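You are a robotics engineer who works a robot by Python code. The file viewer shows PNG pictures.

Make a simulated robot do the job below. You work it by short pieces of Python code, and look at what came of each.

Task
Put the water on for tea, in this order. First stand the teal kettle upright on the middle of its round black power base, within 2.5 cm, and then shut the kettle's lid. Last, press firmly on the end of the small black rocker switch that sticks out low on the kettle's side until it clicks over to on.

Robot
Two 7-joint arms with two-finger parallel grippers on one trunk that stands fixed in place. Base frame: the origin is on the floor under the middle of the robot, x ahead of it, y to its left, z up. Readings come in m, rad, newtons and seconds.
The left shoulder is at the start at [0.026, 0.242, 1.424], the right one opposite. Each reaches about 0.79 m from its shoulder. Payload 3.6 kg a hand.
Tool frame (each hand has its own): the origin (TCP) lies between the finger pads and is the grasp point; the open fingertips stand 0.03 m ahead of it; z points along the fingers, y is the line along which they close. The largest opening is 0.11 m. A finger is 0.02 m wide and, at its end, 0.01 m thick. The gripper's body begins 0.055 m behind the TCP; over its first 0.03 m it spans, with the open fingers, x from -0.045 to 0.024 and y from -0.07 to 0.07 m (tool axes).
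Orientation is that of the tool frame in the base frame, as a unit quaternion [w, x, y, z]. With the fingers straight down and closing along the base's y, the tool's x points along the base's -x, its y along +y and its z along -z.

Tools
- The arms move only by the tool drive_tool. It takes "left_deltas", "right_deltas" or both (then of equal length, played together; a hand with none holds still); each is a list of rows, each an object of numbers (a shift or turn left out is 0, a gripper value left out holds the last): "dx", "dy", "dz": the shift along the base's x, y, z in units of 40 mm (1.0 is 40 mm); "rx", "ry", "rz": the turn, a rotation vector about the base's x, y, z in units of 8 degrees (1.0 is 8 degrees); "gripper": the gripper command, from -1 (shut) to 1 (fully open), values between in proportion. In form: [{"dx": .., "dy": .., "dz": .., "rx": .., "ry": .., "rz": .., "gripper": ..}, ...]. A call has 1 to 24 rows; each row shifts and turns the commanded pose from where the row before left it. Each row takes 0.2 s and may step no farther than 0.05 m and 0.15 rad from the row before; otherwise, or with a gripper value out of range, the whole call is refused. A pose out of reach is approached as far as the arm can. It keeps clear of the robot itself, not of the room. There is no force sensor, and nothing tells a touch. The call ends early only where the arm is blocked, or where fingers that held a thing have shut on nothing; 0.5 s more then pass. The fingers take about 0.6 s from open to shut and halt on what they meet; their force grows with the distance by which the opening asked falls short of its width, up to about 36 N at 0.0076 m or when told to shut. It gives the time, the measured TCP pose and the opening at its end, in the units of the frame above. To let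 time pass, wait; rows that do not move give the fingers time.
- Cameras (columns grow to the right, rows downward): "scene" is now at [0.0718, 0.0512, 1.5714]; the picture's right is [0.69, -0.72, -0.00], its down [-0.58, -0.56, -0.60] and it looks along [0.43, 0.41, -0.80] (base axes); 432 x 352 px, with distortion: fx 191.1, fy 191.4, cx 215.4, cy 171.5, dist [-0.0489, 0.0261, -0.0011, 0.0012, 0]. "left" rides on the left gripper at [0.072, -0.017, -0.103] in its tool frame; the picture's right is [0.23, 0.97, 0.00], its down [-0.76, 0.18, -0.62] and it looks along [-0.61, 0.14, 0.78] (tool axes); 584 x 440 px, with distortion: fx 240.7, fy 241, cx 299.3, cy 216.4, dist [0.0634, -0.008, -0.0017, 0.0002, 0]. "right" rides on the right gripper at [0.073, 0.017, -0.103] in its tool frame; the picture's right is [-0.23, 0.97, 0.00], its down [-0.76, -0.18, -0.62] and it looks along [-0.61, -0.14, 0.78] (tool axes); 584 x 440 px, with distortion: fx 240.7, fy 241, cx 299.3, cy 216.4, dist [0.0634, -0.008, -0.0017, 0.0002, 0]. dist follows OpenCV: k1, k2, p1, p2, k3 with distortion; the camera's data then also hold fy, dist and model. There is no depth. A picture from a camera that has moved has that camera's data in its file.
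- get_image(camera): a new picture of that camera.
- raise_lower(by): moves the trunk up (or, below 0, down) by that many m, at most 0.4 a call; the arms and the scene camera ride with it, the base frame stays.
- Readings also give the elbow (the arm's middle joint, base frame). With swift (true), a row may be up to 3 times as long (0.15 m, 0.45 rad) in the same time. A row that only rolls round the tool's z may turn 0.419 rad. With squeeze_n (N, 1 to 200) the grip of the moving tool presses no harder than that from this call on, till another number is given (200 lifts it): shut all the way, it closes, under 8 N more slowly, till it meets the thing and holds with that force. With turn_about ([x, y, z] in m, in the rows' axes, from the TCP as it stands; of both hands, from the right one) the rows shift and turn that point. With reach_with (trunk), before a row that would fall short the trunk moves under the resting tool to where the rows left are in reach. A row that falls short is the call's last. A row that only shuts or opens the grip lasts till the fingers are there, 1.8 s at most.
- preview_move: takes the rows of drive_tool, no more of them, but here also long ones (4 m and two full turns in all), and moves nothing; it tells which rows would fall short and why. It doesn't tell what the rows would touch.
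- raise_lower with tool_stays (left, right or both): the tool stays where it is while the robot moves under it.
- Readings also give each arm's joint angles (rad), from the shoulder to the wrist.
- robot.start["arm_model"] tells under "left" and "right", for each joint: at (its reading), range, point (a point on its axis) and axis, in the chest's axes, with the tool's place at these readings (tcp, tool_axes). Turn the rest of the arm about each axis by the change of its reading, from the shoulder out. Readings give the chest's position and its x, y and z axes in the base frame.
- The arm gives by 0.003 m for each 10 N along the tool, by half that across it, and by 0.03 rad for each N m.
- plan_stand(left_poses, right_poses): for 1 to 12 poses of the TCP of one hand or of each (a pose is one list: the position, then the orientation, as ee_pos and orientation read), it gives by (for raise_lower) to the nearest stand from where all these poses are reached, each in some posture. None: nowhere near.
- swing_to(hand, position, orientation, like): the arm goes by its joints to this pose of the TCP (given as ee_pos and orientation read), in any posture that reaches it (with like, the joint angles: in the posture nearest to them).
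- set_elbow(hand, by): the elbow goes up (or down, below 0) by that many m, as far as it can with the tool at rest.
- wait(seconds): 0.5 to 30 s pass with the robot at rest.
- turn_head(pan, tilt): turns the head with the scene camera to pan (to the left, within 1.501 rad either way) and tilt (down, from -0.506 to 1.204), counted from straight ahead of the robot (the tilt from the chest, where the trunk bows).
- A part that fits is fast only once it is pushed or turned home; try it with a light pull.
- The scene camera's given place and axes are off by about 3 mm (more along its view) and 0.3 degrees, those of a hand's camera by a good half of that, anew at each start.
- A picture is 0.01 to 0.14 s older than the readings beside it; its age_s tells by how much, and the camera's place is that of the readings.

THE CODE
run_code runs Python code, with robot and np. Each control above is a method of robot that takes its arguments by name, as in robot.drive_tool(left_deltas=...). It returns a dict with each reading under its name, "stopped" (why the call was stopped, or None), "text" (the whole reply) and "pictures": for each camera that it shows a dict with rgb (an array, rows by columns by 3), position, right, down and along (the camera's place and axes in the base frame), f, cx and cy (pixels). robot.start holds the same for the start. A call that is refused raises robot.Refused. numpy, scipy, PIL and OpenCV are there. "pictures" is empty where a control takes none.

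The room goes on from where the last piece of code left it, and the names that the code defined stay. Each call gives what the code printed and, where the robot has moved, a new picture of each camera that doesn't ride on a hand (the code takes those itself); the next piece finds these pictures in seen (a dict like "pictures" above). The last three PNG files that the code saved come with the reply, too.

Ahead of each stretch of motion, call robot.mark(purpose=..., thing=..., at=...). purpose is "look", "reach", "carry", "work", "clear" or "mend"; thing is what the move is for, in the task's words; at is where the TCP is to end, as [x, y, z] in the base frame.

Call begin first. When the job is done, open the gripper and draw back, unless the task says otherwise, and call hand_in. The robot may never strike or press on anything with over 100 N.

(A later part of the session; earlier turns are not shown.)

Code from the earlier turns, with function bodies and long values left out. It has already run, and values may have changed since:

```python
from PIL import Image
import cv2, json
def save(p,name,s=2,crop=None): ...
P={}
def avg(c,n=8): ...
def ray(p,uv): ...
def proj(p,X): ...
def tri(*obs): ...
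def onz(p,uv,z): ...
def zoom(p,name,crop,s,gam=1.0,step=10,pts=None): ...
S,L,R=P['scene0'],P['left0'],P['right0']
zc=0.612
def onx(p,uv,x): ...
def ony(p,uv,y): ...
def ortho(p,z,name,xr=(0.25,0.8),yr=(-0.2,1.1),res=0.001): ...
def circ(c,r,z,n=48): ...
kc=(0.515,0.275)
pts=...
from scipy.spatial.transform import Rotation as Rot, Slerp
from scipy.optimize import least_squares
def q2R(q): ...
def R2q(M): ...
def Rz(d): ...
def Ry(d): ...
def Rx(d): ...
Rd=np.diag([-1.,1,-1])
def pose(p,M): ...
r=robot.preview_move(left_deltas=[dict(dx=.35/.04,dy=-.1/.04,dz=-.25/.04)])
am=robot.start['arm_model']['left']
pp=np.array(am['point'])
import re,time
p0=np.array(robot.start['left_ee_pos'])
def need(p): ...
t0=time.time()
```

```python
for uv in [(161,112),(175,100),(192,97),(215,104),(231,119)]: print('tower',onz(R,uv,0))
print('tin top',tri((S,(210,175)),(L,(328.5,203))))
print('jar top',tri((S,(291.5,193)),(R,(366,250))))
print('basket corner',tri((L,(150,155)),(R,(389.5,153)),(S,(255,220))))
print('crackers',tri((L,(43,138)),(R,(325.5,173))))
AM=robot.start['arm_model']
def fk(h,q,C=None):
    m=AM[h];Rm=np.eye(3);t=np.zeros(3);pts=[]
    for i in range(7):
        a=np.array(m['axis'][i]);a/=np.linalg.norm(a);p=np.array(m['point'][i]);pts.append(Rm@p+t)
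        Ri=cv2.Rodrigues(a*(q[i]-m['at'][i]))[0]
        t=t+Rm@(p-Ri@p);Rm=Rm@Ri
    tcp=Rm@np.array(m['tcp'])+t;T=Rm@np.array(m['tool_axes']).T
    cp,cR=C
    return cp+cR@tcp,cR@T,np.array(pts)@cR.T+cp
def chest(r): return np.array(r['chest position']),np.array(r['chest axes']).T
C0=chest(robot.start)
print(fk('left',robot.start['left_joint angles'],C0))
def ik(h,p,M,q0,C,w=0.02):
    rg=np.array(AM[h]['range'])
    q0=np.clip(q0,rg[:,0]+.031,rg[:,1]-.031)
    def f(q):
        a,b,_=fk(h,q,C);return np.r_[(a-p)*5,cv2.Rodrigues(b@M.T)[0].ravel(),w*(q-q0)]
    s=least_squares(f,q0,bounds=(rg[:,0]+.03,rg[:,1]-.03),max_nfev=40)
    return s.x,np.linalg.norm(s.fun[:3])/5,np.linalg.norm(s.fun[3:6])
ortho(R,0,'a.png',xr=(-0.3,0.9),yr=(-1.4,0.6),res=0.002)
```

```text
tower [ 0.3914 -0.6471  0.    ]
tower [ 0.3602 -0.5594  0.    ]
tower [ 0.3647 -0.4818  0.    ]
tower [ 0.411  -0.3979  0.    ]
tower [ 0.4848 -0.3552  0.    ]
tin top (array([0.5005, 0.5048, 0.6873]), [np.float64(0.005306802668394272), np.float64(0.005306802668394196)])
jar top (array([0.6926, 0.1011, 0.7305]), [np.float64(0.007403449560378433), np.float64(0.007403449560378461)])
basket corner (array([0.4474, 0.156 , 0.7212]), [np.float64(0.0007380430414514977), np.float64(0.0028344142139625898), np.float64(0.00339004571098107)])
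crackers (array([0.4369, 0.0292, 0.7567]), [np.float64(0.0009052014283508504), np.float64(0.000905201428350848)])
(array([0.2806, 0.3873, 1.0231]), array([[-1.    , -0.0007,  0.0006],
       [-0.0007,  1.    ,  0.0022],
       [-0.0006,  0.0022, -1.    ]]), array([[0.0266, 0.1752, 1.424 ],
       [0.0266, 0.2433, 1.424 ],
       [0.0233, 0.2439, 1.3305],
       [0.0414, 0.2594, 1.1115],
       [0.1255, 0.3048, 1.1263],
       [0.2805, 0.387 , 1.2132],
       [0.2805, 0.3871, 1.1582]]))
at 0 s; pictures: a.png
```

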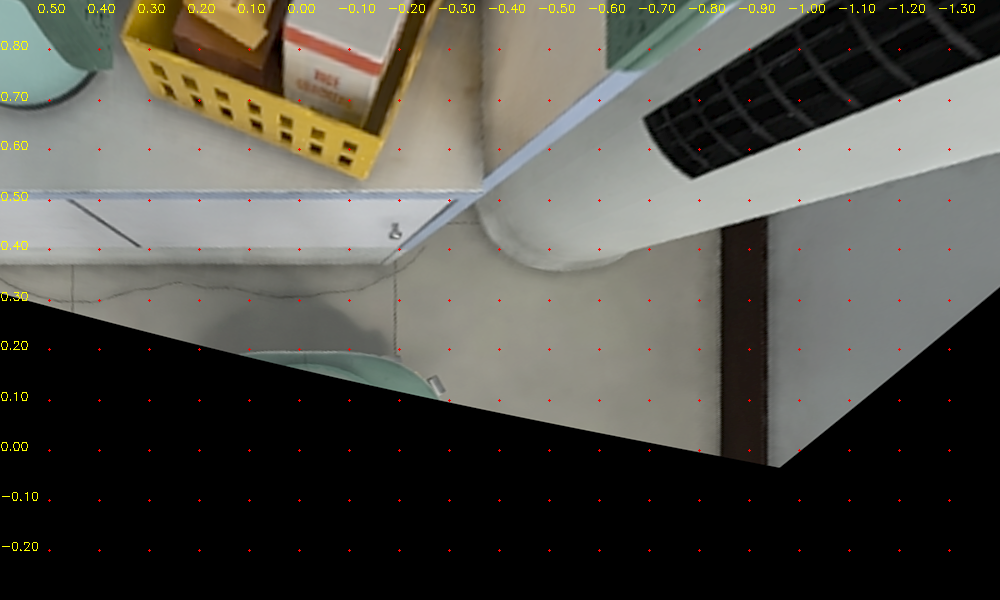

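```python
TL=q2R(robot.start['left_orientation']);pL=np.array(robot.start['left_ee_pos'])
def intool(p,uv,xt,T=TL,t=pL,ax=0):
    o,d=ray(p,uv);o=T.T@(o-t);d=T.T@d;return o+d*(xt-o[ax])/d[ax]
for n,uv,xt in [('rail',(120,225),.02),('rail',(481,283),.02),('rail2',(65,284),.02),('rail2',(526,344),.02),('hous',(60,305),.024),('hous',(530,360),.024),('hous',(0,363),.024),('hous',(583,425),.024),
  ('fin',(389,184),.01),('fin',(402,187),.01),('fin',(416,211),.01),('fin',(429,216),.01),('fin',(440,275),.01),('fin',(470,279),.01),('carrier',(42,268),.0)]:
    print(n,intool(L,uv,xt))
for uv in [(389,184),(376,206),(401,269),(440,275)]: print(intool(L,uv,.055,ax=1))
TR=q2R(robot.start['right_orientation']);pR=np.array(robot.start['right_ee_pos'])
def boxpts(lo,hi,n=8):
    out=[]
    for ax in range(3):
        o=[i for i in range(3) if i!=ax]
        for a in (lo,hi):
            for b in (lo,hi):
                for s in np.linspace(lo[ax],hi[ax],n):
                    v=np.zeros(3);v[ax]=s;v[o[0]]=a[o[0]];v[o[1]]=b[o[1]];out.append(v)
    return np.array(out)
G=np.vstack([boxpts((-.045,-.06,-.12),(.024,.06,-.055)),[[.073,.017,-.103],[0,.055,.03],[0,-.055,.03],[0,0,-.19]]])
zoom(S,'a.png',(245,180,365,290),9,.7,10,G@TR.T+pR)
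zoom(S,'b.png',(140,110,230,210),9,.7,10,G@TL.T+pL)
```

```text
rail [ 0.02   -0.0536 -0.0522]
rail [ 0.02    0.057  -0.0523]
rail2 [ 0.02   -0.0537 -0.0708]
rail2 [ 0.02    0.0571 -0.0712]
hous [ 0.024  -0.0488 -0.0773]
hous [ 0.024   0.0494 -0.0773]
hous [ 0.024  -0.0498 -0.0865]
hous [ 0.024   0.0509 -0.0883]
fin [0.01   0.0542 0.026 ]
fin [0.01   0.0626 0.0255]
fin [0.01   0.0619 0.001 ]
fin [ 0.01    0.0682 -0.0015]
fin [ 0.01    0.054  -0.0422]
fin [ 0.01    0.0669 -0.0417]
carrier [ 0.     -0.0762 -0.0545]
[0.0093 0.055  0.0274]
[-0.0088  0.055   0.0286]
[-0.01    0.055  -0.0234]
[ 0.0091  0.055  -0.0413]
at 0 s; pictures: a.png, b.png
```

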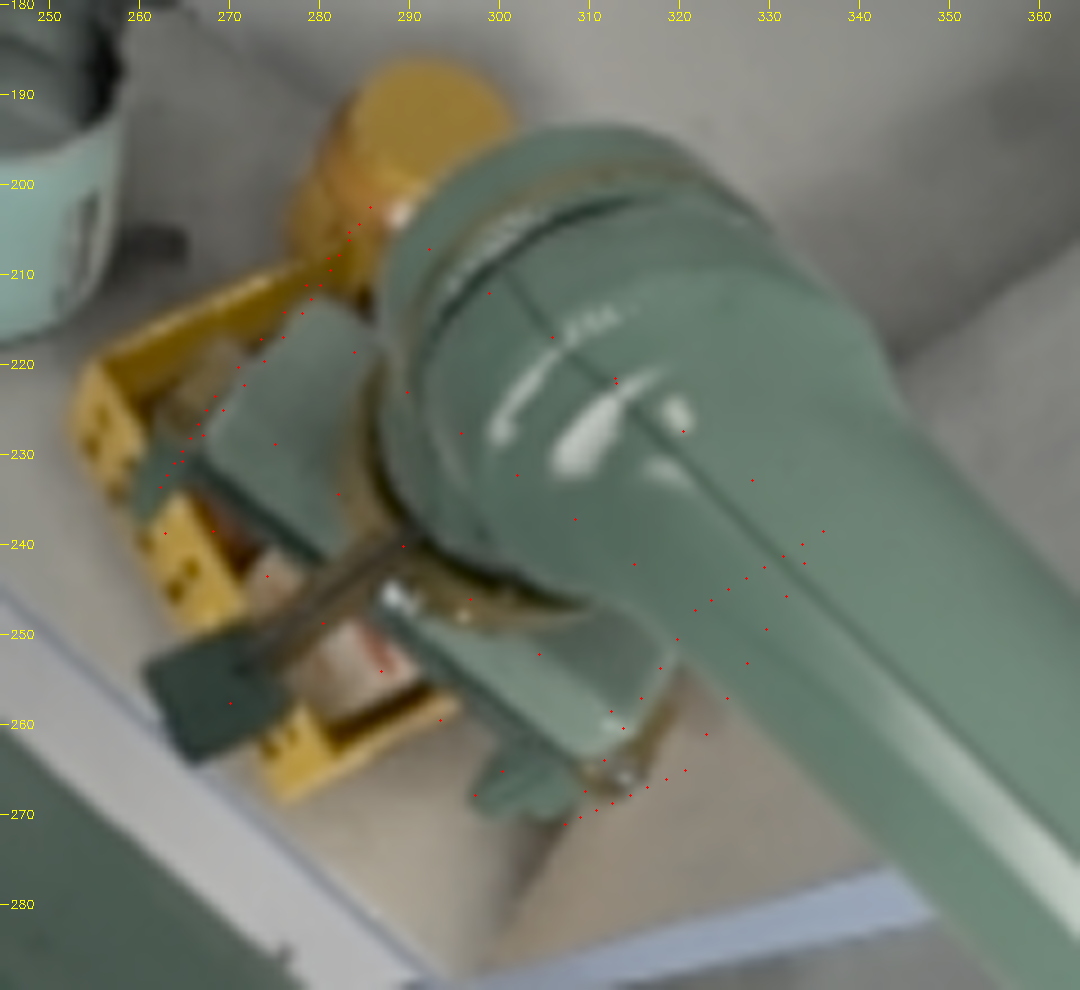

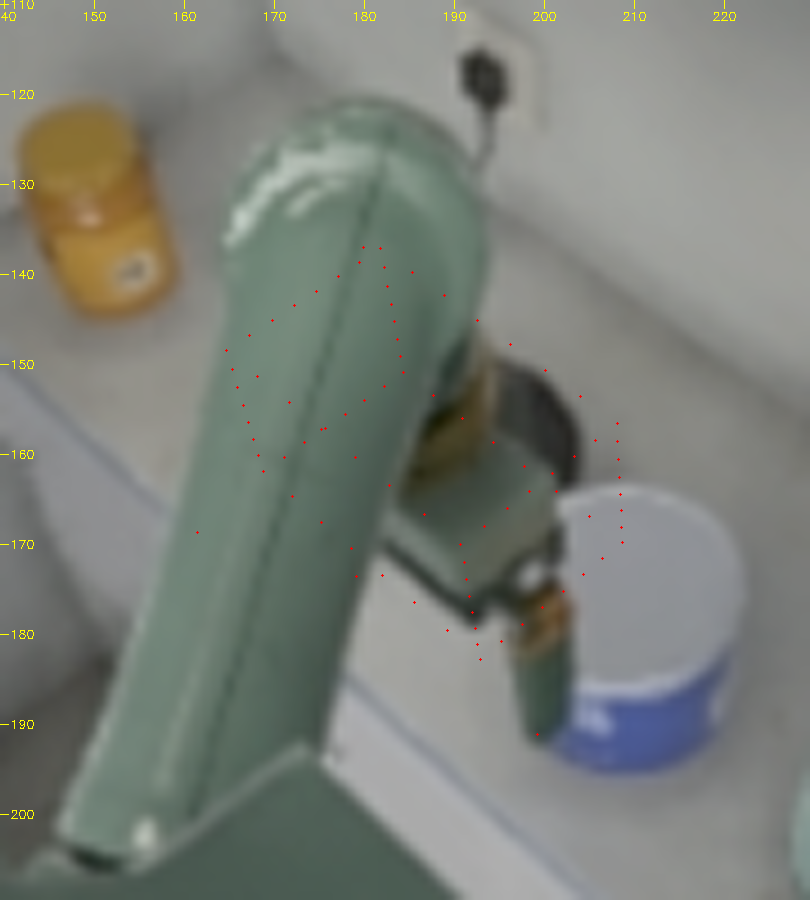

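```python
def Cest(by):
    dx=np.interp(-by,[0,.2,.25,.3,.35,.4,.45,.5],[0,0,.015,.035,.06,.09,.125,.17])
    return C0[0]+[dx,0,by],Ry(np.degrees(np.arcsin(dx/.45)))@C0[1]
def interp(a,b,n):
    sl=Slerp([0,1],Rot.from_matrix([a[1],b[1]]))
    return [(np.array(a[0])+(np.array(b[0])-np.array(a[0]))*s,sl(s).as_matrix()) for s in np.linspace(0,1,n+1)[1:]]
def sim(h,keys,q,n=6):
    for a,b in zip(keys[:-1],keys[1:]):
        worst=0
        for i,(p,M) in enumerate(interp(a,b,n)):
            C=Cest(a[2]+(b[2]-a[2])*(i+1)/n)
            q,e1,e2=ik(h,p,M,q,C);worst=max(worst,e1,e2/5)
        pts=fk(h,q,C)[2];print(np.round(b[0],3),b[2],'q',q.round(2),'el',pts[3].round(3),'wr',pts[5].round(3),round(worst,4))
    return q
Rg=lambda t:Rx(t)@Rz(90)@Rd
print(Rg(50))
keys=[(pL,Rd,0),([.47,.19,.98],Rg(20),0),([.47,.19,.98],Rg(20),-.4),([.635,.21,.81],Rg(50),-.4),([.635,.28,.75],Rg(50),-.4),([.62,.28,.88],Rg(50),-.4),([.60,.41,.88],Rz(-45)@Rg(50),-.4),([.535,.59,.87],Rz(-90)@Rg(50),-.4),([.535,.59,.775],Rz(-90)@Rg(50),-.4)]
sim('left',keys,np.array(robot.start['left_joint angles']))
print()
sim('right',[(pR,Rd,0),(pR,Rd,-.2),(pR,Rd,-.3),(pR,Rd,-.4)],np.array(robot.start['right_joint angles']))
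print()
sim('right',[(pR,Rd,0),([.22,-.25,.93],Rd,0),([.22,-.25,.93],Rd,-.4)],np.array(robot.start['right_joint angles']))
```

```text
[[-0.     -1.      0.    ]
 [-0.6428  0.      0.766 ]
 [-0.766   0.     -0.6428]]
[0.47 0.19 0.98] 0 q [ 0.47 -0.32  0.08  1.19  0.   -2.02  2.27] el [0.182 0.148 1.169] wr [0.47  0.125 1.159] 0.0001
[0.47 0.19 0.98] -0.4 q [ 0.82 -0.37 -0.22  2.14  0.01 -2.83  2.07] el [0.302 0.124 0.798] wr [0.429 0.118 1.058] 0.1148
[0.635 0.21  0.81 ] -0.4 q [ 1.12 -0.31 -0.13  0.99  0.1  -2.69  2.61] el [0.367 0.146 0.859] wr [0.635 0.064 0.932] 0.0905
[0.635 0.28  0.75 ] -0.4 q [ 1.02 -0.11 -0.22  1.04  0.17 -2.51  2.52] el [0.358 0.204 0.825] wr [0.635 0.134 0.872] 0.0
[0.62 0.28 0.88] -0.4 q [ 1.12 -0.23 -0.05  1.28  0.12 -2.83  2.4 ] el [0.373 0.172 0.856] wr [0.62  0.134 1.002] 0.0
[0.6  0.41 0.88] -0.4 q [ 0.82  0.45 -0.14  1.95  0.76 -2.39  1.62] el [0.299 0.376 0.803] wr [0.497 0.307 1.002] 0.0
[0.535 0.59  0.87 ] -0.4 q [ 0.4   0.83  0.59  1.69  1.51 -1.71  0.22] el [0.176 0.484 0.828] wr [0.389 0.59  0.992] 0.0001
[0.535 0.59  0.775] -0.4 q [ 0.33  0.65  0.62  1.61  1.35 -1.52 -0.03] el [0.166 0.445 0.785] wr [0.389 0.59  0.897] 0.0

[0.284 0.014 1.059] -0.2 q [ 1.41  0.16 -1.34  2.05  2.36 -2.32  2.71] el [ 0.336 -0.261  1.177] wr [0.284 0.014 1.249] 0.0
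[0.284 0.014 1.059] -0.3 q [ 1.8   0.12 -1.24  2.05  2.68 -2.28  2.81] el [ 0.371 -0.251  1.173] wr [0.284 0.014 1.249] 0.0
[0.284 0.014 1.059] -0.4 q [ 2.42  0.19 -1.29  2.04  2.83 -1.89  2.56] el [ 0.364 -0.27   1.209] wr [0.277 0.004 1.238] 0.0165

[ 0.22 -0.25  0.93] 0 q [ 0.35  0.98 -1.28  2.06  1.02 -1.45  1.57] el [ 0.098 -0.484  1.24 ] wr [ 0.22 -0.25  1.12] 0.0001
[ 0.22 -0.25  0.93] -0.4 q [ 2.94  1.06 -2.37  2.48  2.83 -1.76  1.67] el [ 0.205 -0.503  1.166] wr [ 0.343 -0.252  1.125] 0.0818
at 0 s; pictures: none, as the robot has not moved
```

```python
qR=np.array(robot.start['right_joint angles'])
sim('right',[(pR,Rd,0),(pR-[0,0,.3],Rd,-.3),(pR-[0,0,.4],Rd,-.4)],qR)
print()
sim('right',[(pR,Rd,0),([.23,-.20,1.0],Rd,0),([.23,-.20,.6],Rd,-.4)],qR)
print()
sim('right',[(pR,Rd,0),([.24,-.20,.92],Rd,0),([.24,-.20,.52],Rd,-.4)],qR)
def mkrows(path,start,grips=None):
    rows=[];p,M=start
    for i,(p2,M2) in enumerate(path):
        d=(np.array(p2)-p)/.04;rv=np.degrees(Rot.from_matrix(M2@M.T).as_rotvec())/8
        row=dict(dx=d[0],dy=d[1],dz=d[2],rx=rv[0],ry=rv[1],rz=rv[2]);row={k:float(v) for k,v in row.items()}
        if grips is not None and grips[i] is not None: row['gripper']=float(grips[i])
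        rows.append(row);p,M=np.array(p2),M2
    return rows
from scipy.interpolate import PchipInterpolator
def smooth(keys,n,ease=0.6):
    ps=np.array([k[0] for k in keys],float);Rs=Rot.from_matrix([k[1] for k in keys])
    seg=[max(np.linalg.norm(ps[i+1]-ps[i]),(Rs[i+1]*Rs[i].inv()).magnitude()/3,1e-4) for i in range(len(keys)-1)]
    s=np.r_[0,np.cumsum(seg)];s/=s[-1]
    t=np.linspace(0,1,n+1)[1:];t=np.clip(t-ease*np.sin(2*np.pi*t)/(2*np.pi),0,1)
    f=PchipInterpolator(s,ps);sl=Slerp(s,Rs)
    return [(f(u),sl(u).as_matrix()) for u in t]
def chk(rows): return max(np.linalg.norm([r['dx'],r['dy'],r['dz']])*.04 for r in rows),max(np.radians(np.linalg.norm([r['rx'],r['ry'],r['rz']])*8) for r in rows)
A1=(np.array([.44,.24,.93]),Ry(-15)@Rg(15))
lr=mkrows(smooth([(pL,Rd),A1],16,.35),(pL,Rd))
rr=mkrows(smooth([(pR,Rd),([.24,-.20,.92],Rd)],10,.5),(pR,Rd))+[{} for i in range(6)]
print(chk(lr));print(robot.preview_move(left_deltas=lr,right_deltas=rr)['text'])
print(robot.plan_stand(left_poses=[pose(*A1),pose([.635,.23,.81],Rg(40)),pose([.635,.28,.75],Rg(40)),pose([.62,.28,.87],Rg(40)),pose([.535,.59,.775],Rz(-90)@Rg(40)),pose([.445,.66,.67],Rz(45)@Ry(-20)@Rd)])['text'])
```

```text
[0.284 0.014 0.759] -0.3 q [ 0.81  0.18 -1.39  1.97  1.64 -2.34  2.47] el [ 0.27  -0.269  0.891] wr [0.284 0.014 0.949] 0.0
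[0.284 0.014 0.659] -0.4 q [ 0.89  0.17 -1.49  2.1   1.67 -2.44  2.68] el [ 0.313 -0.265  0.778] wr [0.284 0.014 0.849] 0.0

[ 0.23 -0.2   1.  ] 0 q [ 0.43  0.89 -1.23  2.25  1.25 -1.83  1.83] el [ 0.123 -0.466  1.23 ] wr [ 0.23 -0.2   1.19] 0.0
[ 0.23 -0.2   0.6 ] -0.4 q [ 0.38  0.95 -1.24  2.45  1.03 -1.89  1.96] el [ 0.158 -0.479  0.821] wr [ 0.23 -0.2   0.79] 0.0

[ 0.24 -0.2   0.92] 0 q [ 0.4   0.81 -1.3   1.97  1.05 -1.56  1.64] el [ 0.122 -0.446  1.207] wr [ 0.24 -0.2   1.11] 0.0
[ 0.24 -0.2   0.52] -0.4 q [ 0.36  0.87 -1.29  2.15  0.84 -1.6   1.77] el [ 0.155 -0.461  0.801] wr [ 0.24 -0.2   0.71] 0.0
(np.float64(0.01964714331603133), np.float64(0.137278458506554))
every row is in reach
by: -0.5
at 0 s; pictures: scene
```

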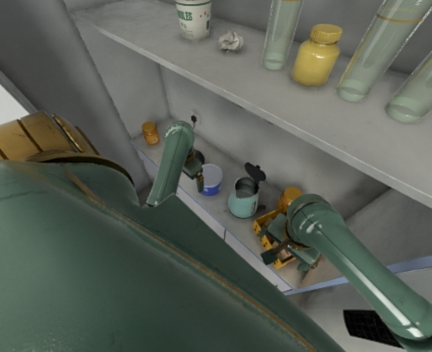

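```python
for ps in [pose(*A1),pose([.635,.23,.81],Rg(40)),pose([.635,.28,.75],Rg(40)),pose([.635,.28,.75],Rg(55)),pose([.62,.28,.87],Rg(40)),pose([.535,.59,.775],Rz(-90)@Rg(40)),pose([.445,.66,.67],Rz(45)@Ry(-20)@Rd)]:
    print(np.round(ps,2),robot.plan_stand(left_poses=[ps])['text'])
    print('   ',robot.preview_move(left_deltas=mkrows([(np.array(ps[:3]),q2R(ps[3:]))],(pL,Rd)))['text'])
```

```text
[ 0.44  0.24  0.93 -0.18  0.71 -0.68 -0.  ] by: 0.0
    every row is in reach
[ 0.64  0.23  0.81  0.24 -0.66  0.66  0.24] by: -0.5
    left hand would fall short: row 1 (row 1: the arm is stretched; short by 0.145 m and 0.541 rad; the last pose is in reach with the trunk moved by -0.35 m; with reach_with the robot looks for a place from which the rows are in reach)
[ 0.64  0.28  0.75  0.24 -0.66  0.66  0.24] by: -0.5
    left hand would fall short: row 1 (row 1: the arm is stretched; short by 0.173 m and 0.628 rad; the last pose is in reach with the trunk moved by -0.35 m; with reach_with the robot looks for a place from which the rows are in reach)
[ 0.64  0.28  0.75  0.33 -0.63  0.63  0.33] by: -0.5
    left hand would fall short: row 1 (row 1: the arm is stretched; short by 0.177 m and 0.681 rad; the last pose is in reach with the trunk moved by -0.4 m; with reach_with the robot looks for a place from which the rows are in reach)
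[ 0.62  0.28  0.87  0.24 -0.66  0.66  0.24] by: -0.5
    left hand would fall short: row 1 (row 1: the arm is stretched; short by 0.098 m and 0.419 rad; the last pose is in reach with the trunk moved by -0.3 m; with reach_with the robot looks for a place from which the rows are in reach)
[0.54 0.59 0.78 0.34 0.   0.94 0.  ] by: -0.4
    left hand would fall short: row 1 (row 1: the arm is stretched; short by 0.126 m and 0.209 rad; the last pose is in reach with the trunk moved by -0.25 m; with reach_with the robot looks for a place from which the rows are in reach)
[ 0.44  0.66  0.67  0.16 -0.38  0.91  0.07] by: -0.4
    left hand would fall short: row 1 (row 1: the arm is stretched; short by 0.194 m and 0.349 rad; the last pose is in reach with the trunk moved by -0.3 m; with reach_with the robot looks for a place from which the rows are in reach)
at 0 s; pictures: scene
```

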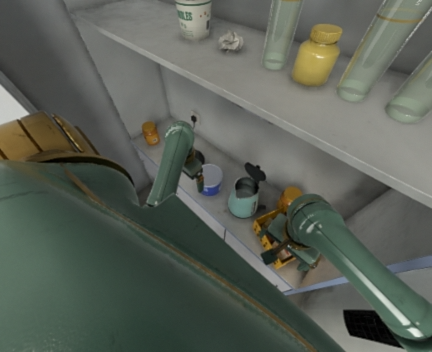

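```python
robot.mark(purpose='reach',thing='teal kettle',at=[.635,.28,.755])
r=robot.drive_tool(left_deltas=lr,right_deltas=rr);print(r['text']);last=r
P['L1']=avg('left');P['S1']=avg('scene')
zoom(P['L1'],'a.png',(0,0,584,440),2,.7,20)
zoom(P['S1'],'b.png',(130,100,330,260),6,.7,10)
```

```text
clock: 3.7
left_ee_pos: [0.4398, 0.2406, 0.9306]
left_orientation: [-0.185, 0.707, -0.683, 0.001]
left_grip_width: 0.1098
left_joint angles: [0.171, -0.086, -0.059, 1.464, 0.138, -1.656, 2.192]
left_elbow: [0.1031, 0.2117, 1.1189]
right_ee_pos: [0.2409, -0.1987, 0.9196]
right_orientation: [0.0, 0.001, 1.0, -0.001]
right_grip_width: 0.1102
right_joint angles: [0.375, 0.792, -1.269, 1.962, 1.047, -1.581, 1.634]
right_elbow: [0.117, -0.4442, 1.2058]
left joints allow a turn about the tool's z of: [6.283, 0.0]
right joints allow a turn about the tool's z of: [2.269, -5.236]
trunk travel left (down, up): [-0.538, 0.226]
chest position: [0.0071, 0.0013, 1.424]
chest axes: [[0.9998, 0.0001, -0.0179], [0.0, 1.0, 0.0001], [0.0179, -0.0001, 0.9998]]
head pan, tilt: [0.764, 0.934]
at 4 s; pictures: scene, a.png, b.png
```

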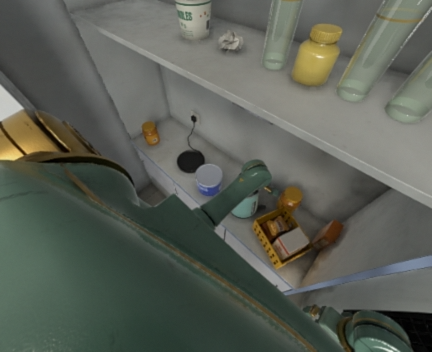

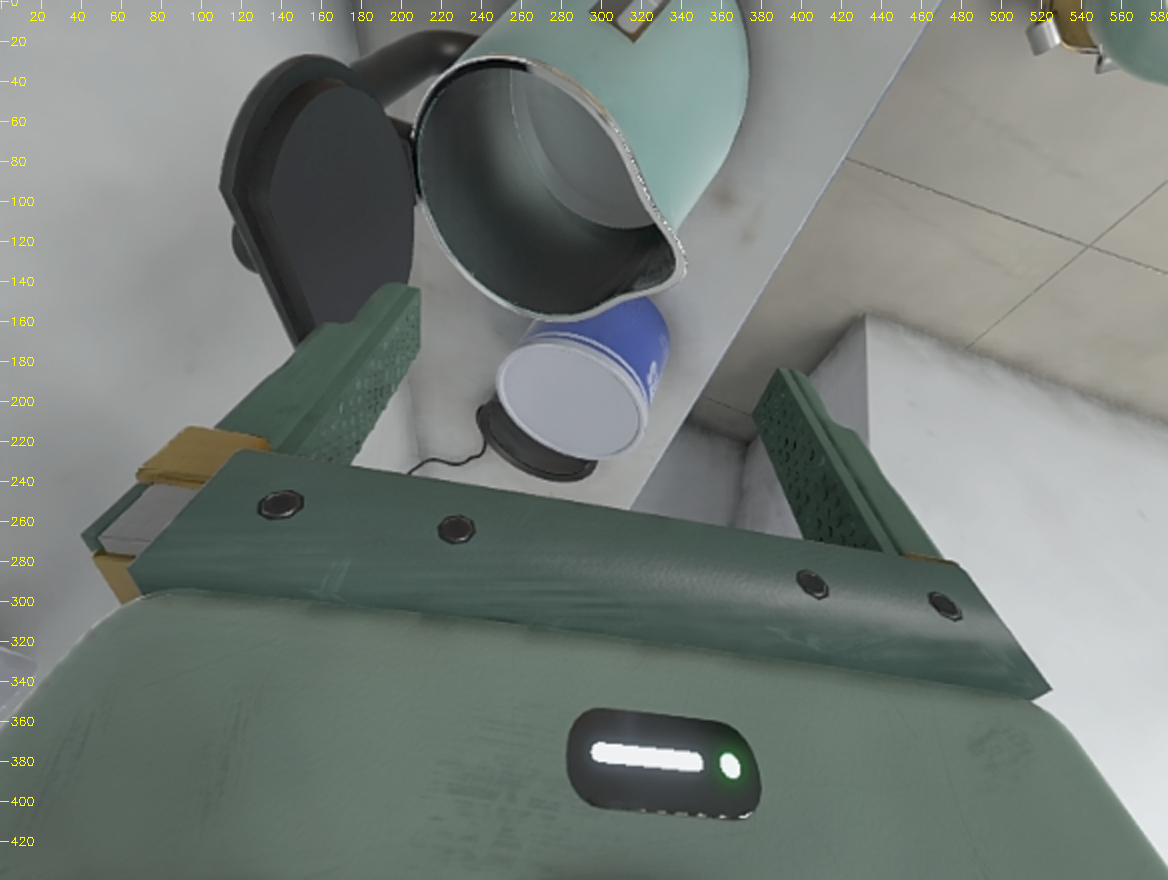

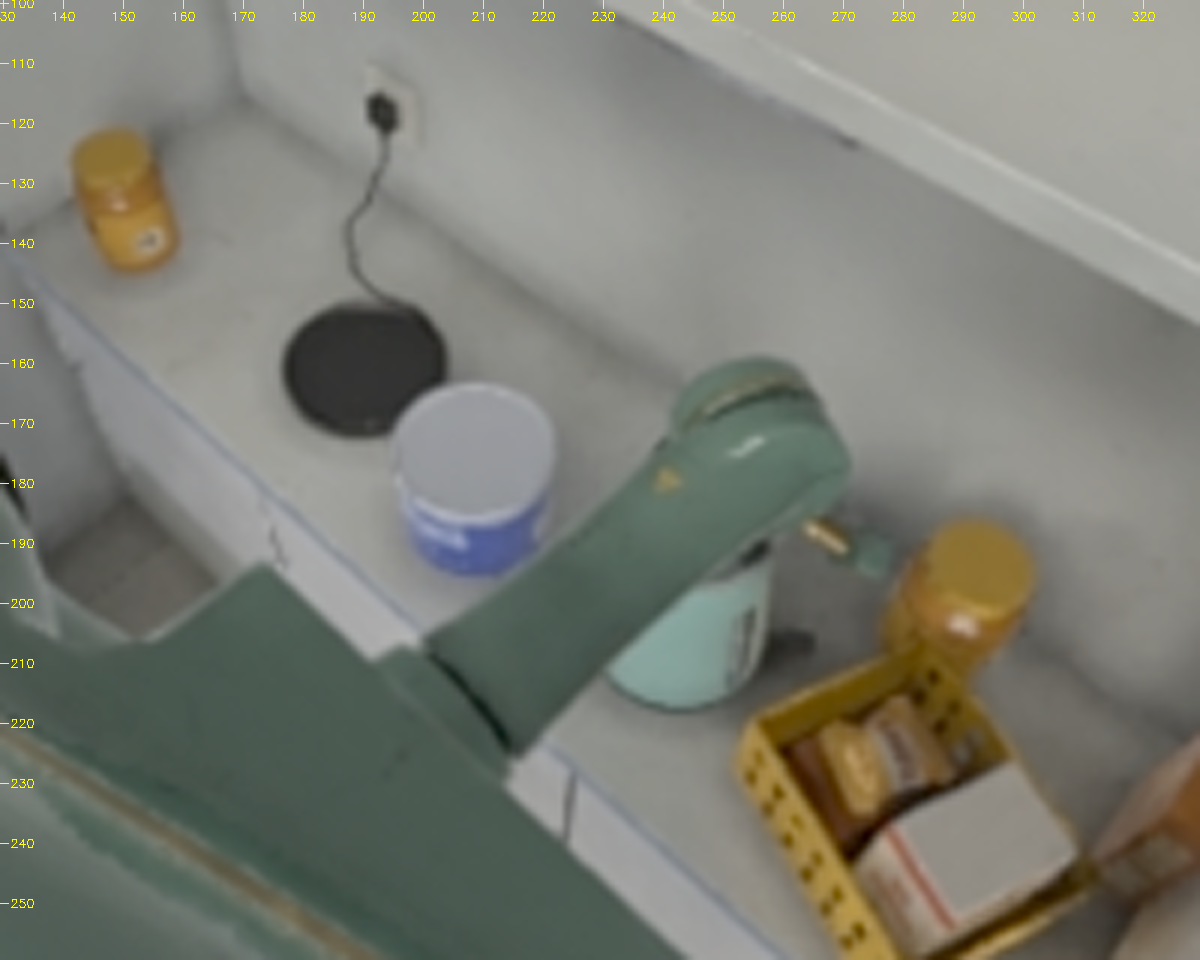

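```python
L1,S1=P['L1'],P['S1']
def fitcirc(obs,x0):
    def f(x): return [np.linalg.norm(onz(p,uv,x[2])[:2]-x[:2])-x[3] for p,uvs in obs for uv in uvs]
    s=least_squares(f,x0);return s.x,np.abs(s.fun).max()
rim=[(L1,[(208,80),(214,51),(232,32),(256,29),(282,39),(302,60),(213,108),(228,131),(252,151),(275,158)]),
     (L,[(236.5,215),(241,223),(241,232),(236,240)]),(R,[(517,172),(518.5,180),(515,192),(504,204)])]
print('rim',fitcirc(rim,[.515,.275,.8,.057]))
print('spout',tri((L1,(341,131)),(L,(205,187)),(R,(488,151))))
print('stain',tri((L1,(359.5,99.5)),(L,(255.3,139.5)),(R,(458,101))))
print('tin',fitcirc([(L1,[(248,191),(256,175),(276,169),(304,179),(323,206),(315,225),(296,229),(266,217)]),(L,[(292,204),(300,183),(330,172.5),(356,182),(365,202),(354,223),(327,232.5),(302,223)])],[.49,.5,.7,.07]))
print('base',fitcirc([(L1,[(238,208),(245,224),(262,235),(281,240),(294,237)]),(L,[(363,218),(368,230),(386,238.5),(436.5,204),(431,219)]),(S1,[(176.5,161),(181,152.5),(189,150),(203.5,159)])],[.53,.71,.63,.09]))
def side(p,name,y,xr=(0.42,0.74),zr=(0.59,0.96),res=0.0004,gam=.55):
    xs=np.arange(xr[0],xr[1],res);zs=np.arange(zr[1],zr[0],-res)
    X,Z=np.meshgrid(xs,zs)
    uv=proj(p,np.stack([X.ravel(),np.full(X.size,y),Z.ravel()],1)).reshape(*X.shape,2).astype(np.float32)
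    im=cv2.remap(p['rgb'],uv[...,0],uv[...,1],cv2.INTER_CUBIC);im=(255*(im/255.)**gam).astype(np.uint8)
    for x in np.arange(np.ceil(xr[0]/.02)*.02,xr[1],.02):
        c=int((x-xr[0])/res);cv2.putText(im,'%.2f'%x,(c-12,12),0,.4,(255,255,0),1)
        for z in np.arange(np.ceil(zr[0]/.02)*.02,zr[1],.02):
            r_=int((zr[1]-z)/res);cv2.putText(im,'%.2f'%z,(0,r_+4),0,.4,(255,255,0),1);cv2.circle(im,(c,r_),1,(255,0,0),-1)
    Image.fromarray(im).save(name)
side(L1,'a.png',.28)
zoom(L1,'b.png',(100,0,260,180),6,.45,10)
print(L1['position'])
```

```text
rim (array([0.5104, 0.275 , 0.8056, 0.0573]), np.float64(0.001808398621917895))
spout (array([0.4333, 0.271 , 0.8042]), [np.float64(0.0021708099841191925), np.float64(9.056750486577378e-05), np.float64(0.002126946147639978)])
stain (array([0.4227, 0.3211, 0.6097]), [np.float64(0.003205423287951697), np.float64(0.0019283773405430855), np.float64(0.001448474599336286)])
tin (array([0.4775, 0.4916, 0.7238, 0.0751]), np.float64(0.003954739722586101))
base (array([0.5285, 0.711 , 0.628 , 0.0898]), np.float64(0.007129295719535855))
[0.4343 0.1438 1.0131]
at 4 s; pictures: a.png, b.png
```

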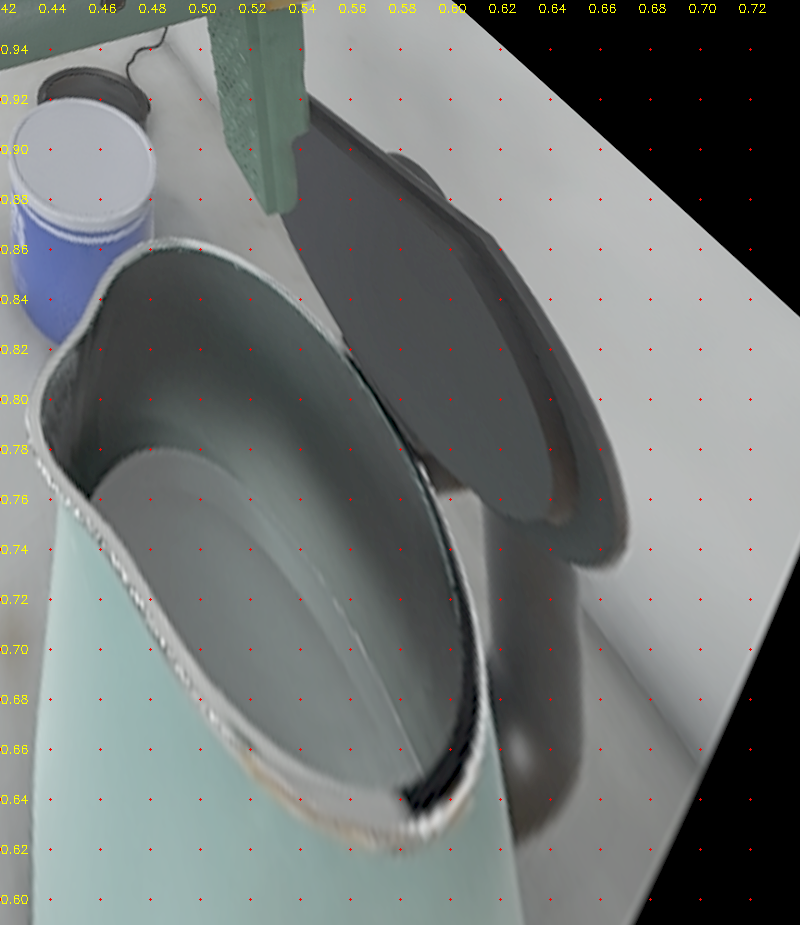

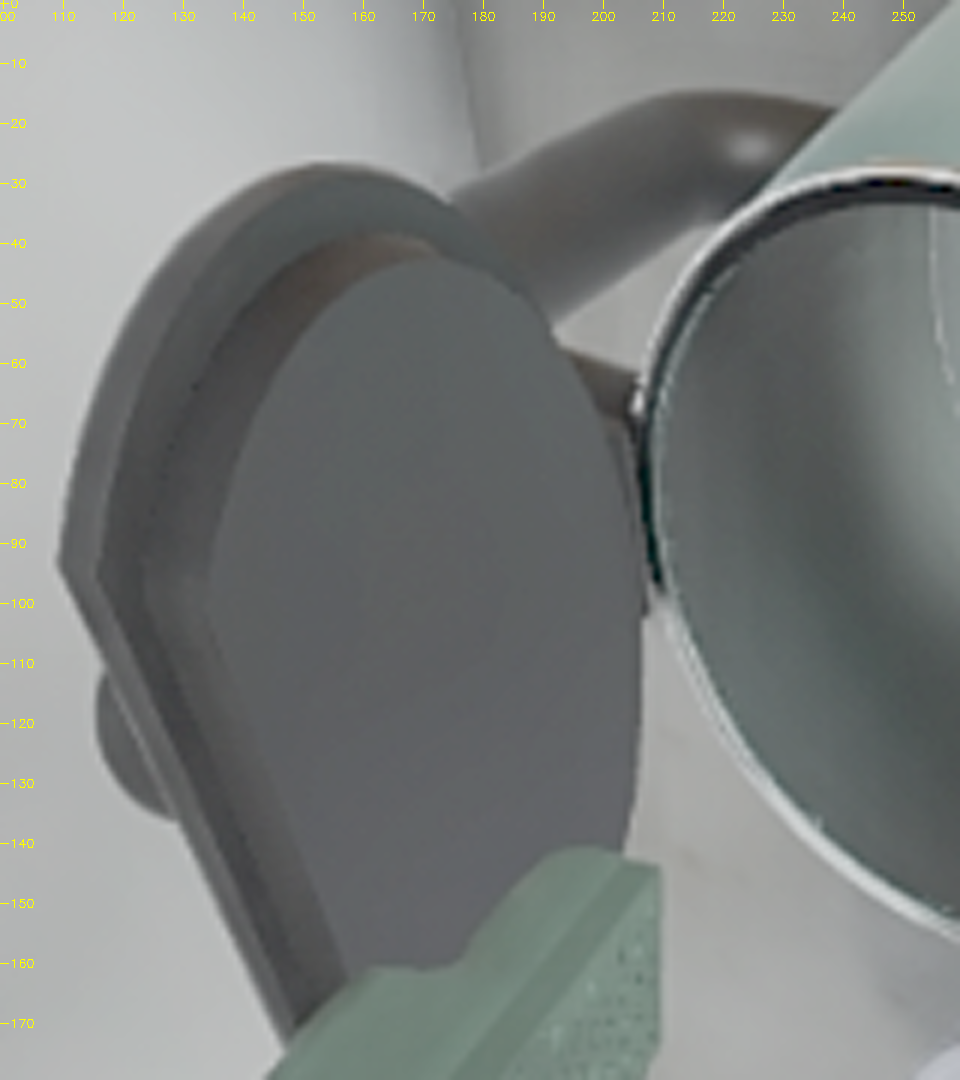

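```python
zoom(S1,'a.png',(245,175,325,250),13,.7,5)
zoom(R,'b.png',(325,170,405,255),11,.7,5)
P['R1']=avg('right');zoom(P['R1'],'c.png',(0,0,584,440),2,.7,20)
def fitlid(obs,x0):
    # disc of radius r about centre c, normal tilted
    def f(x):
        c=x[:3];n=Rz(x[4])@Ry(x[5])@np.array([1.,0,0]);out=[]
        for p,uvs in obs:
            for uv in uvs:
                o,d=ray(p,uv);X=o+d*((c-o)@n)/(d@n);out.append(np.linalg.norm(X-c)-x[3])
        return out+[(x[4]-3)*.0005]
    s=least_squares(f,x0);return s.x,np.abs(s.fun).max()
print(fitlid([(L1,[(116,90),(121,65),(133,44),(150,32),(165,30),(178,37)]),(S,[(244.2,165),(245.3,170),(249,175.5),(260,180.2),(264,179.5),(264.5,175)])],[.57,.278,.866,.058,3,0]))
```

```text
(array([ 0.5897,  0.2927,  0.8377,  0.0566,  3.4173, -3.8798]), np.float64(0.0030872421363117505))
at 4 s; pictures: a.png, b.png, c.png
```

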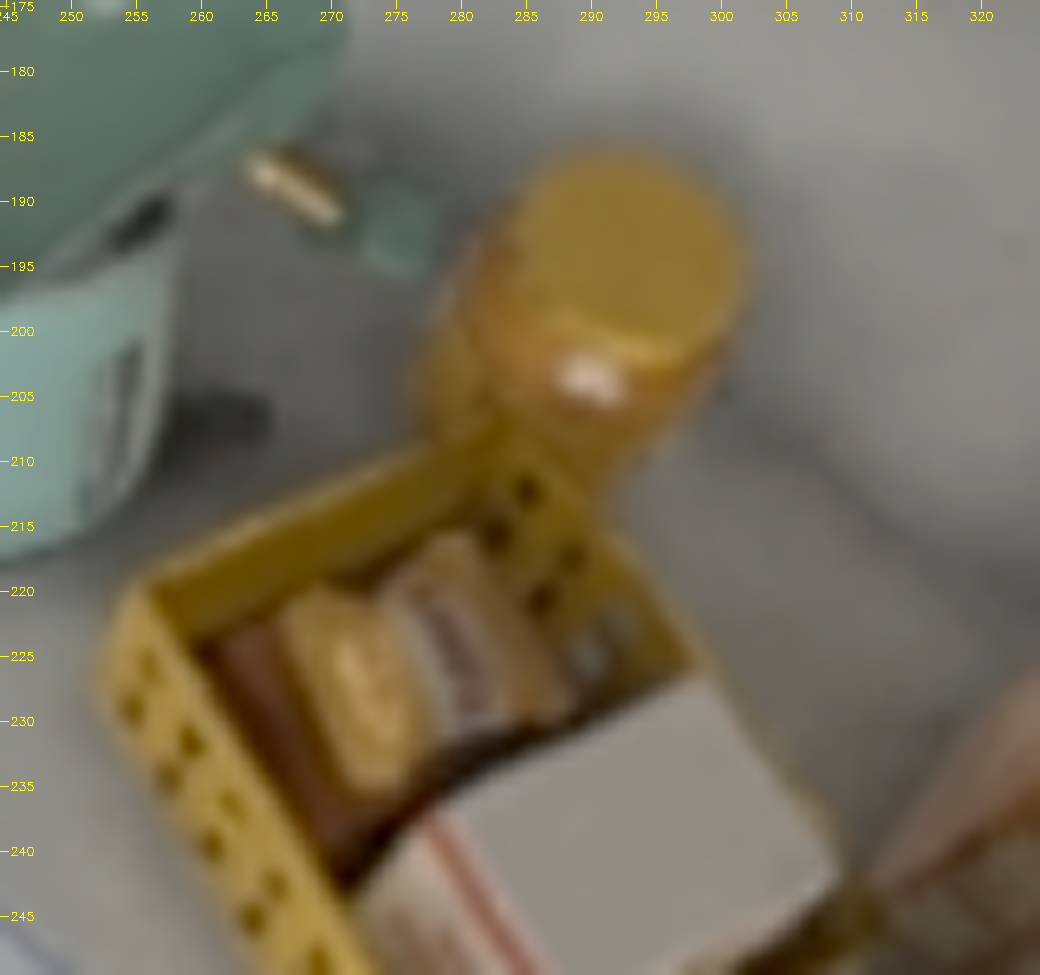

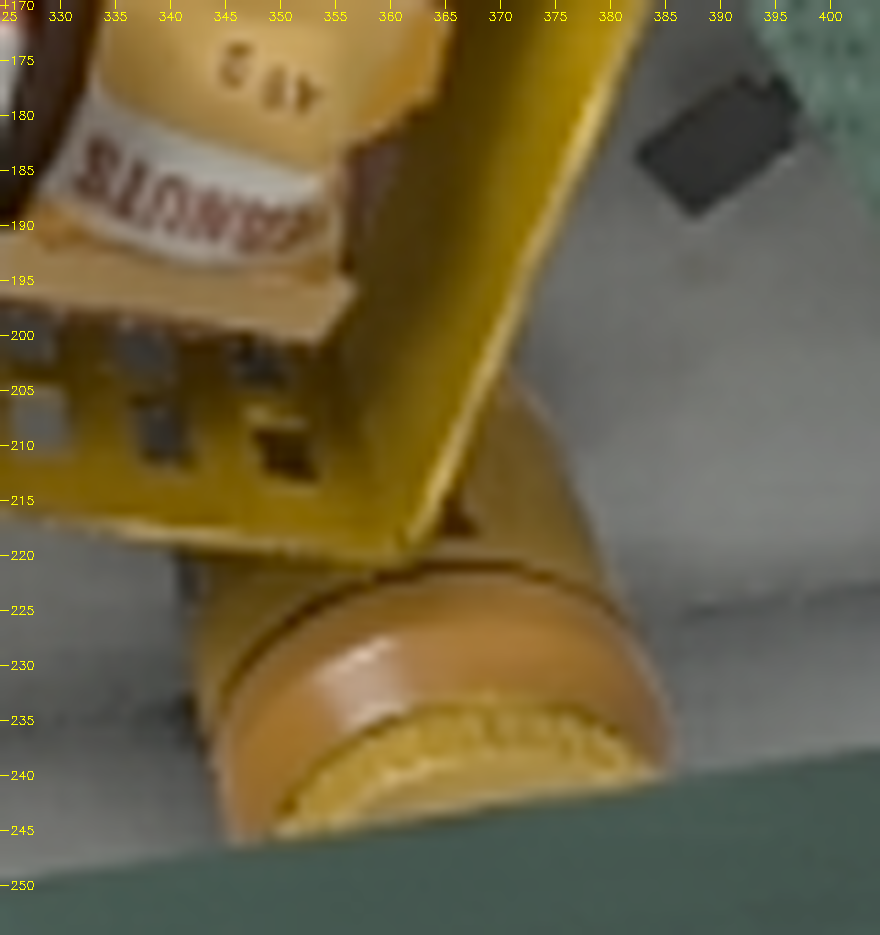

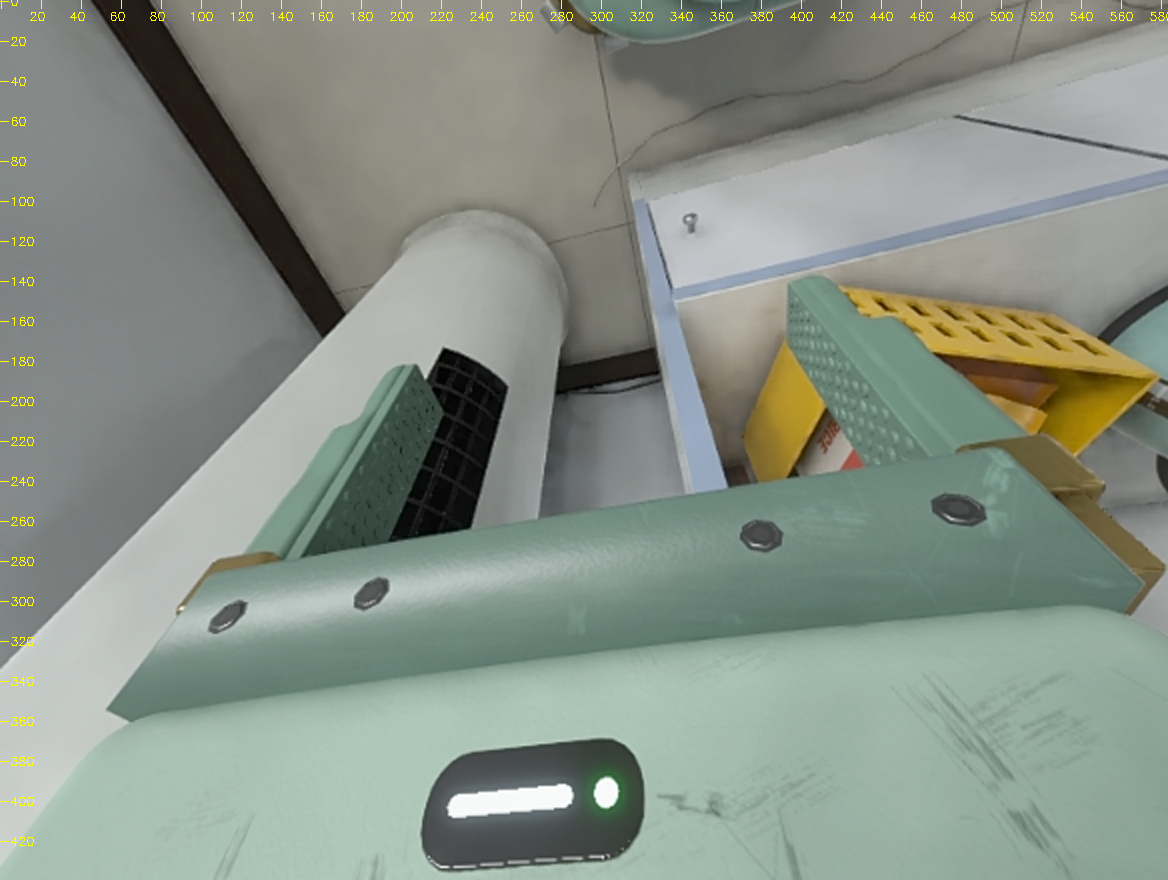

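```python
print('jar',fitcirc([(S1,[(283.5,193),(286,187.7),(291,186.2),(297,187.8),(301.5,194),(299,199.5),(294,200.7),(287,198)]),(R,[(355.5,243.3),(360,240.3),(367,238),(374,237.6),(380,238.7)])],[.66,.09,.76,.035]))
print('basket far corner',onz(R,(361.5,221),.721),onz(S1,(283.5,206),.721))
def fitlid(obs,x0,yc):
    def f(x):
        c=x[:3];n=Rz(x[4])@Ry(x[5])@np.array([1.,0,0]);out=[]
        for p,uvs in obs:
            for uv in uvs:
                o,d=ray(p,uv);X=o+d*((c-o)@n)/(d@n);out.append(np.linalg.norm(X-c)-x[3])
        return out+[(x[4]-3)*.002,(x[1]-yc)*5]
    s=least_squares(f,x0);return s.x,np.abs(s.fun).max()
print(fitlid([(L1,[(116,90),(121,65),(133,44),(150,32),(165,30),(178,37)]),(S,[(244.2,165),(245.3,170),(249,175.5),(260,180.2),(264,179.5),(264.5,175)])],[.57,.278,.866,.058,3,0],.279))
print('knob',tri((L1,(122,123)),(S,(257.3,166.5))),'corner',tri((L1,(112,94)),(S,(262.5,171.5))))
```

```text
jar (array([0.6882, 0.1022, 0.7374, 0.0434]), np.float64(0.0030819704458001362))
basket far corner [0.6031 0.0913 0.721 ] [0.6055 0.0992 0.721 ]
(array([ 0.5666,  0.2792,  0.8666,  0.055 ,  3.6364, -6.9323]), np.float64(0.00705848281338501))
knob (array([0.591 , 0.2837, 0.886 ]), [np.float64(0.0002848558450602212), np.float64(0.000284855845060158)]) corner (array([0.5713, 0.2459, 0.9016]), [np.float64(0.0009026919008949311), np.float64(0.0009026919008949664)])
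at 4 s; pictures: none, as the robot has not moved
```

```python
r=robot.raise_lower(by=-0.4,tool_stays='left');print(r['text']);last=r
P['S2']=avg('scene');zoom(P['S2'],'a.png',(0,0,432,352),3,.7,20)
```

```text
clock: 4.6
left_ee_pos: [0.4402, 0.2402, 0.9304]
left_orientation: [-0.184, 0.706, -0.683, 0.002]
left_grip_width: 0.1098
left_joint angles: [0.169, -0.105, -0.042, 1.524, 0.15, -1.714, 2.18]
left_elbow: [0.1027, 0.2056, 1.1076]
left hand out of reach, approached as far as the arm can: row 1
right_ee_pos: [0.2411, -0.1996, 0.905]
right_orientation: [0.0, 0.001, 1.0, -0.001]
right_grip_width: 0.1102
right_joint angles: [0.374, 0.796, -1.265, 1.969, 1.045, -1.583, 1.635]
right_elbow: [0.1192, -0.4446, 1.1874]
trunk travel left (down, up): [-0.522, 0.241]
chest position: [0.0077, -0.0009, 1.4084]
chest axes: [[0.9998, 0.0, -0.0216], [0.0, 1.0, 0.0], [0.0216, 0.0, 0.9998]]
head pan, tilt: [0.764, 0.934]
at 5 s; pictures: scene, a.png
```

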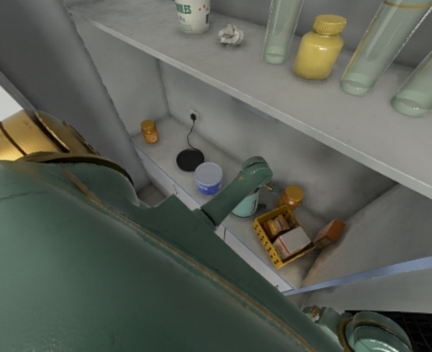

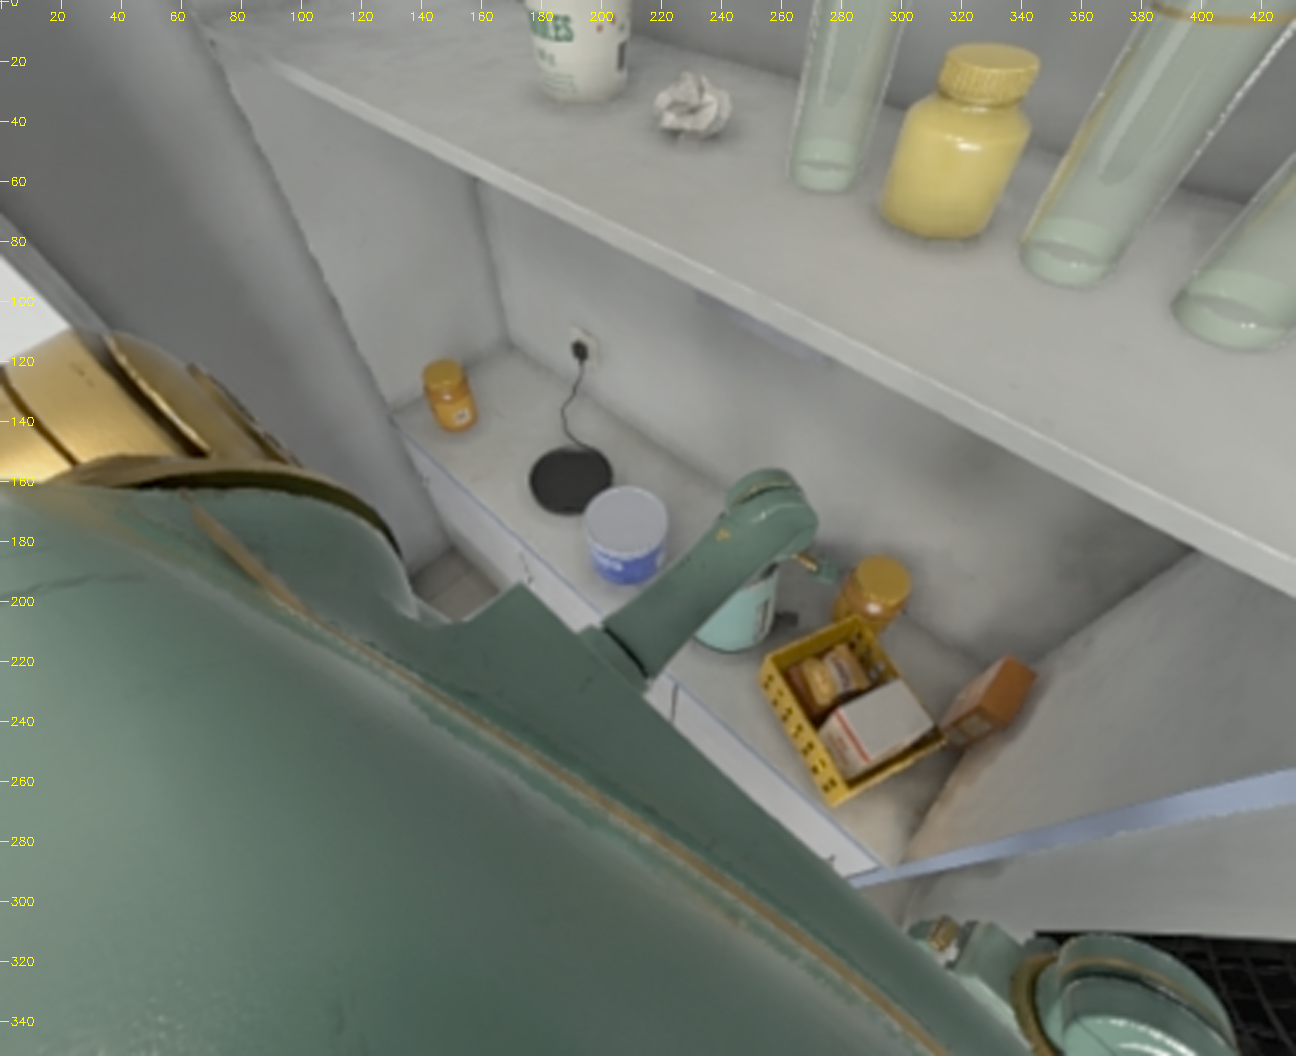

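```python
r=robot.set_elbow(hand='left',by=0.12);print(r['text']);last=r
```

```text
clock: 6.4
left_ee_pos: [0.4393, 0.241, 0.9292]
left_orientation: [-0.185, 0.706, -0.683, 0.0]
left_grip_width: 0.1098
left_joint angles: [0.552, 0.538, -1.031, 1.518, 0.887, -1.724, 2.99]
left_elbow: [0.1815, 0.3813, 1.1766]
left hand out of reach, approached as far as the arm can: row 1
right_ee_pos: [0.2409, -0.1996, 0.9045]
right_orientation: [0.0, 0.001, 1.0, -0.001]
right_grip_width: 0.1102
right_joint angles: [0.374, 0.794, -1.267, 1.965, 1.044, -1.581, 1.634]
right_elbow: [0.1192, -0.4446, 1.1874]
trunk travel left (down, up): [-0.522, 0.241]
chest position: [0.0075, -0.0009, 1.4087]
chest axes: [[0.9998, 0.0001, -0.0214], [-0.0001, 1.0, 0.0], [0.0214, 0.0, 0.9998]]
head pan, tilt: [0.764, 0.934]
at 6 s; pictures: scene
```

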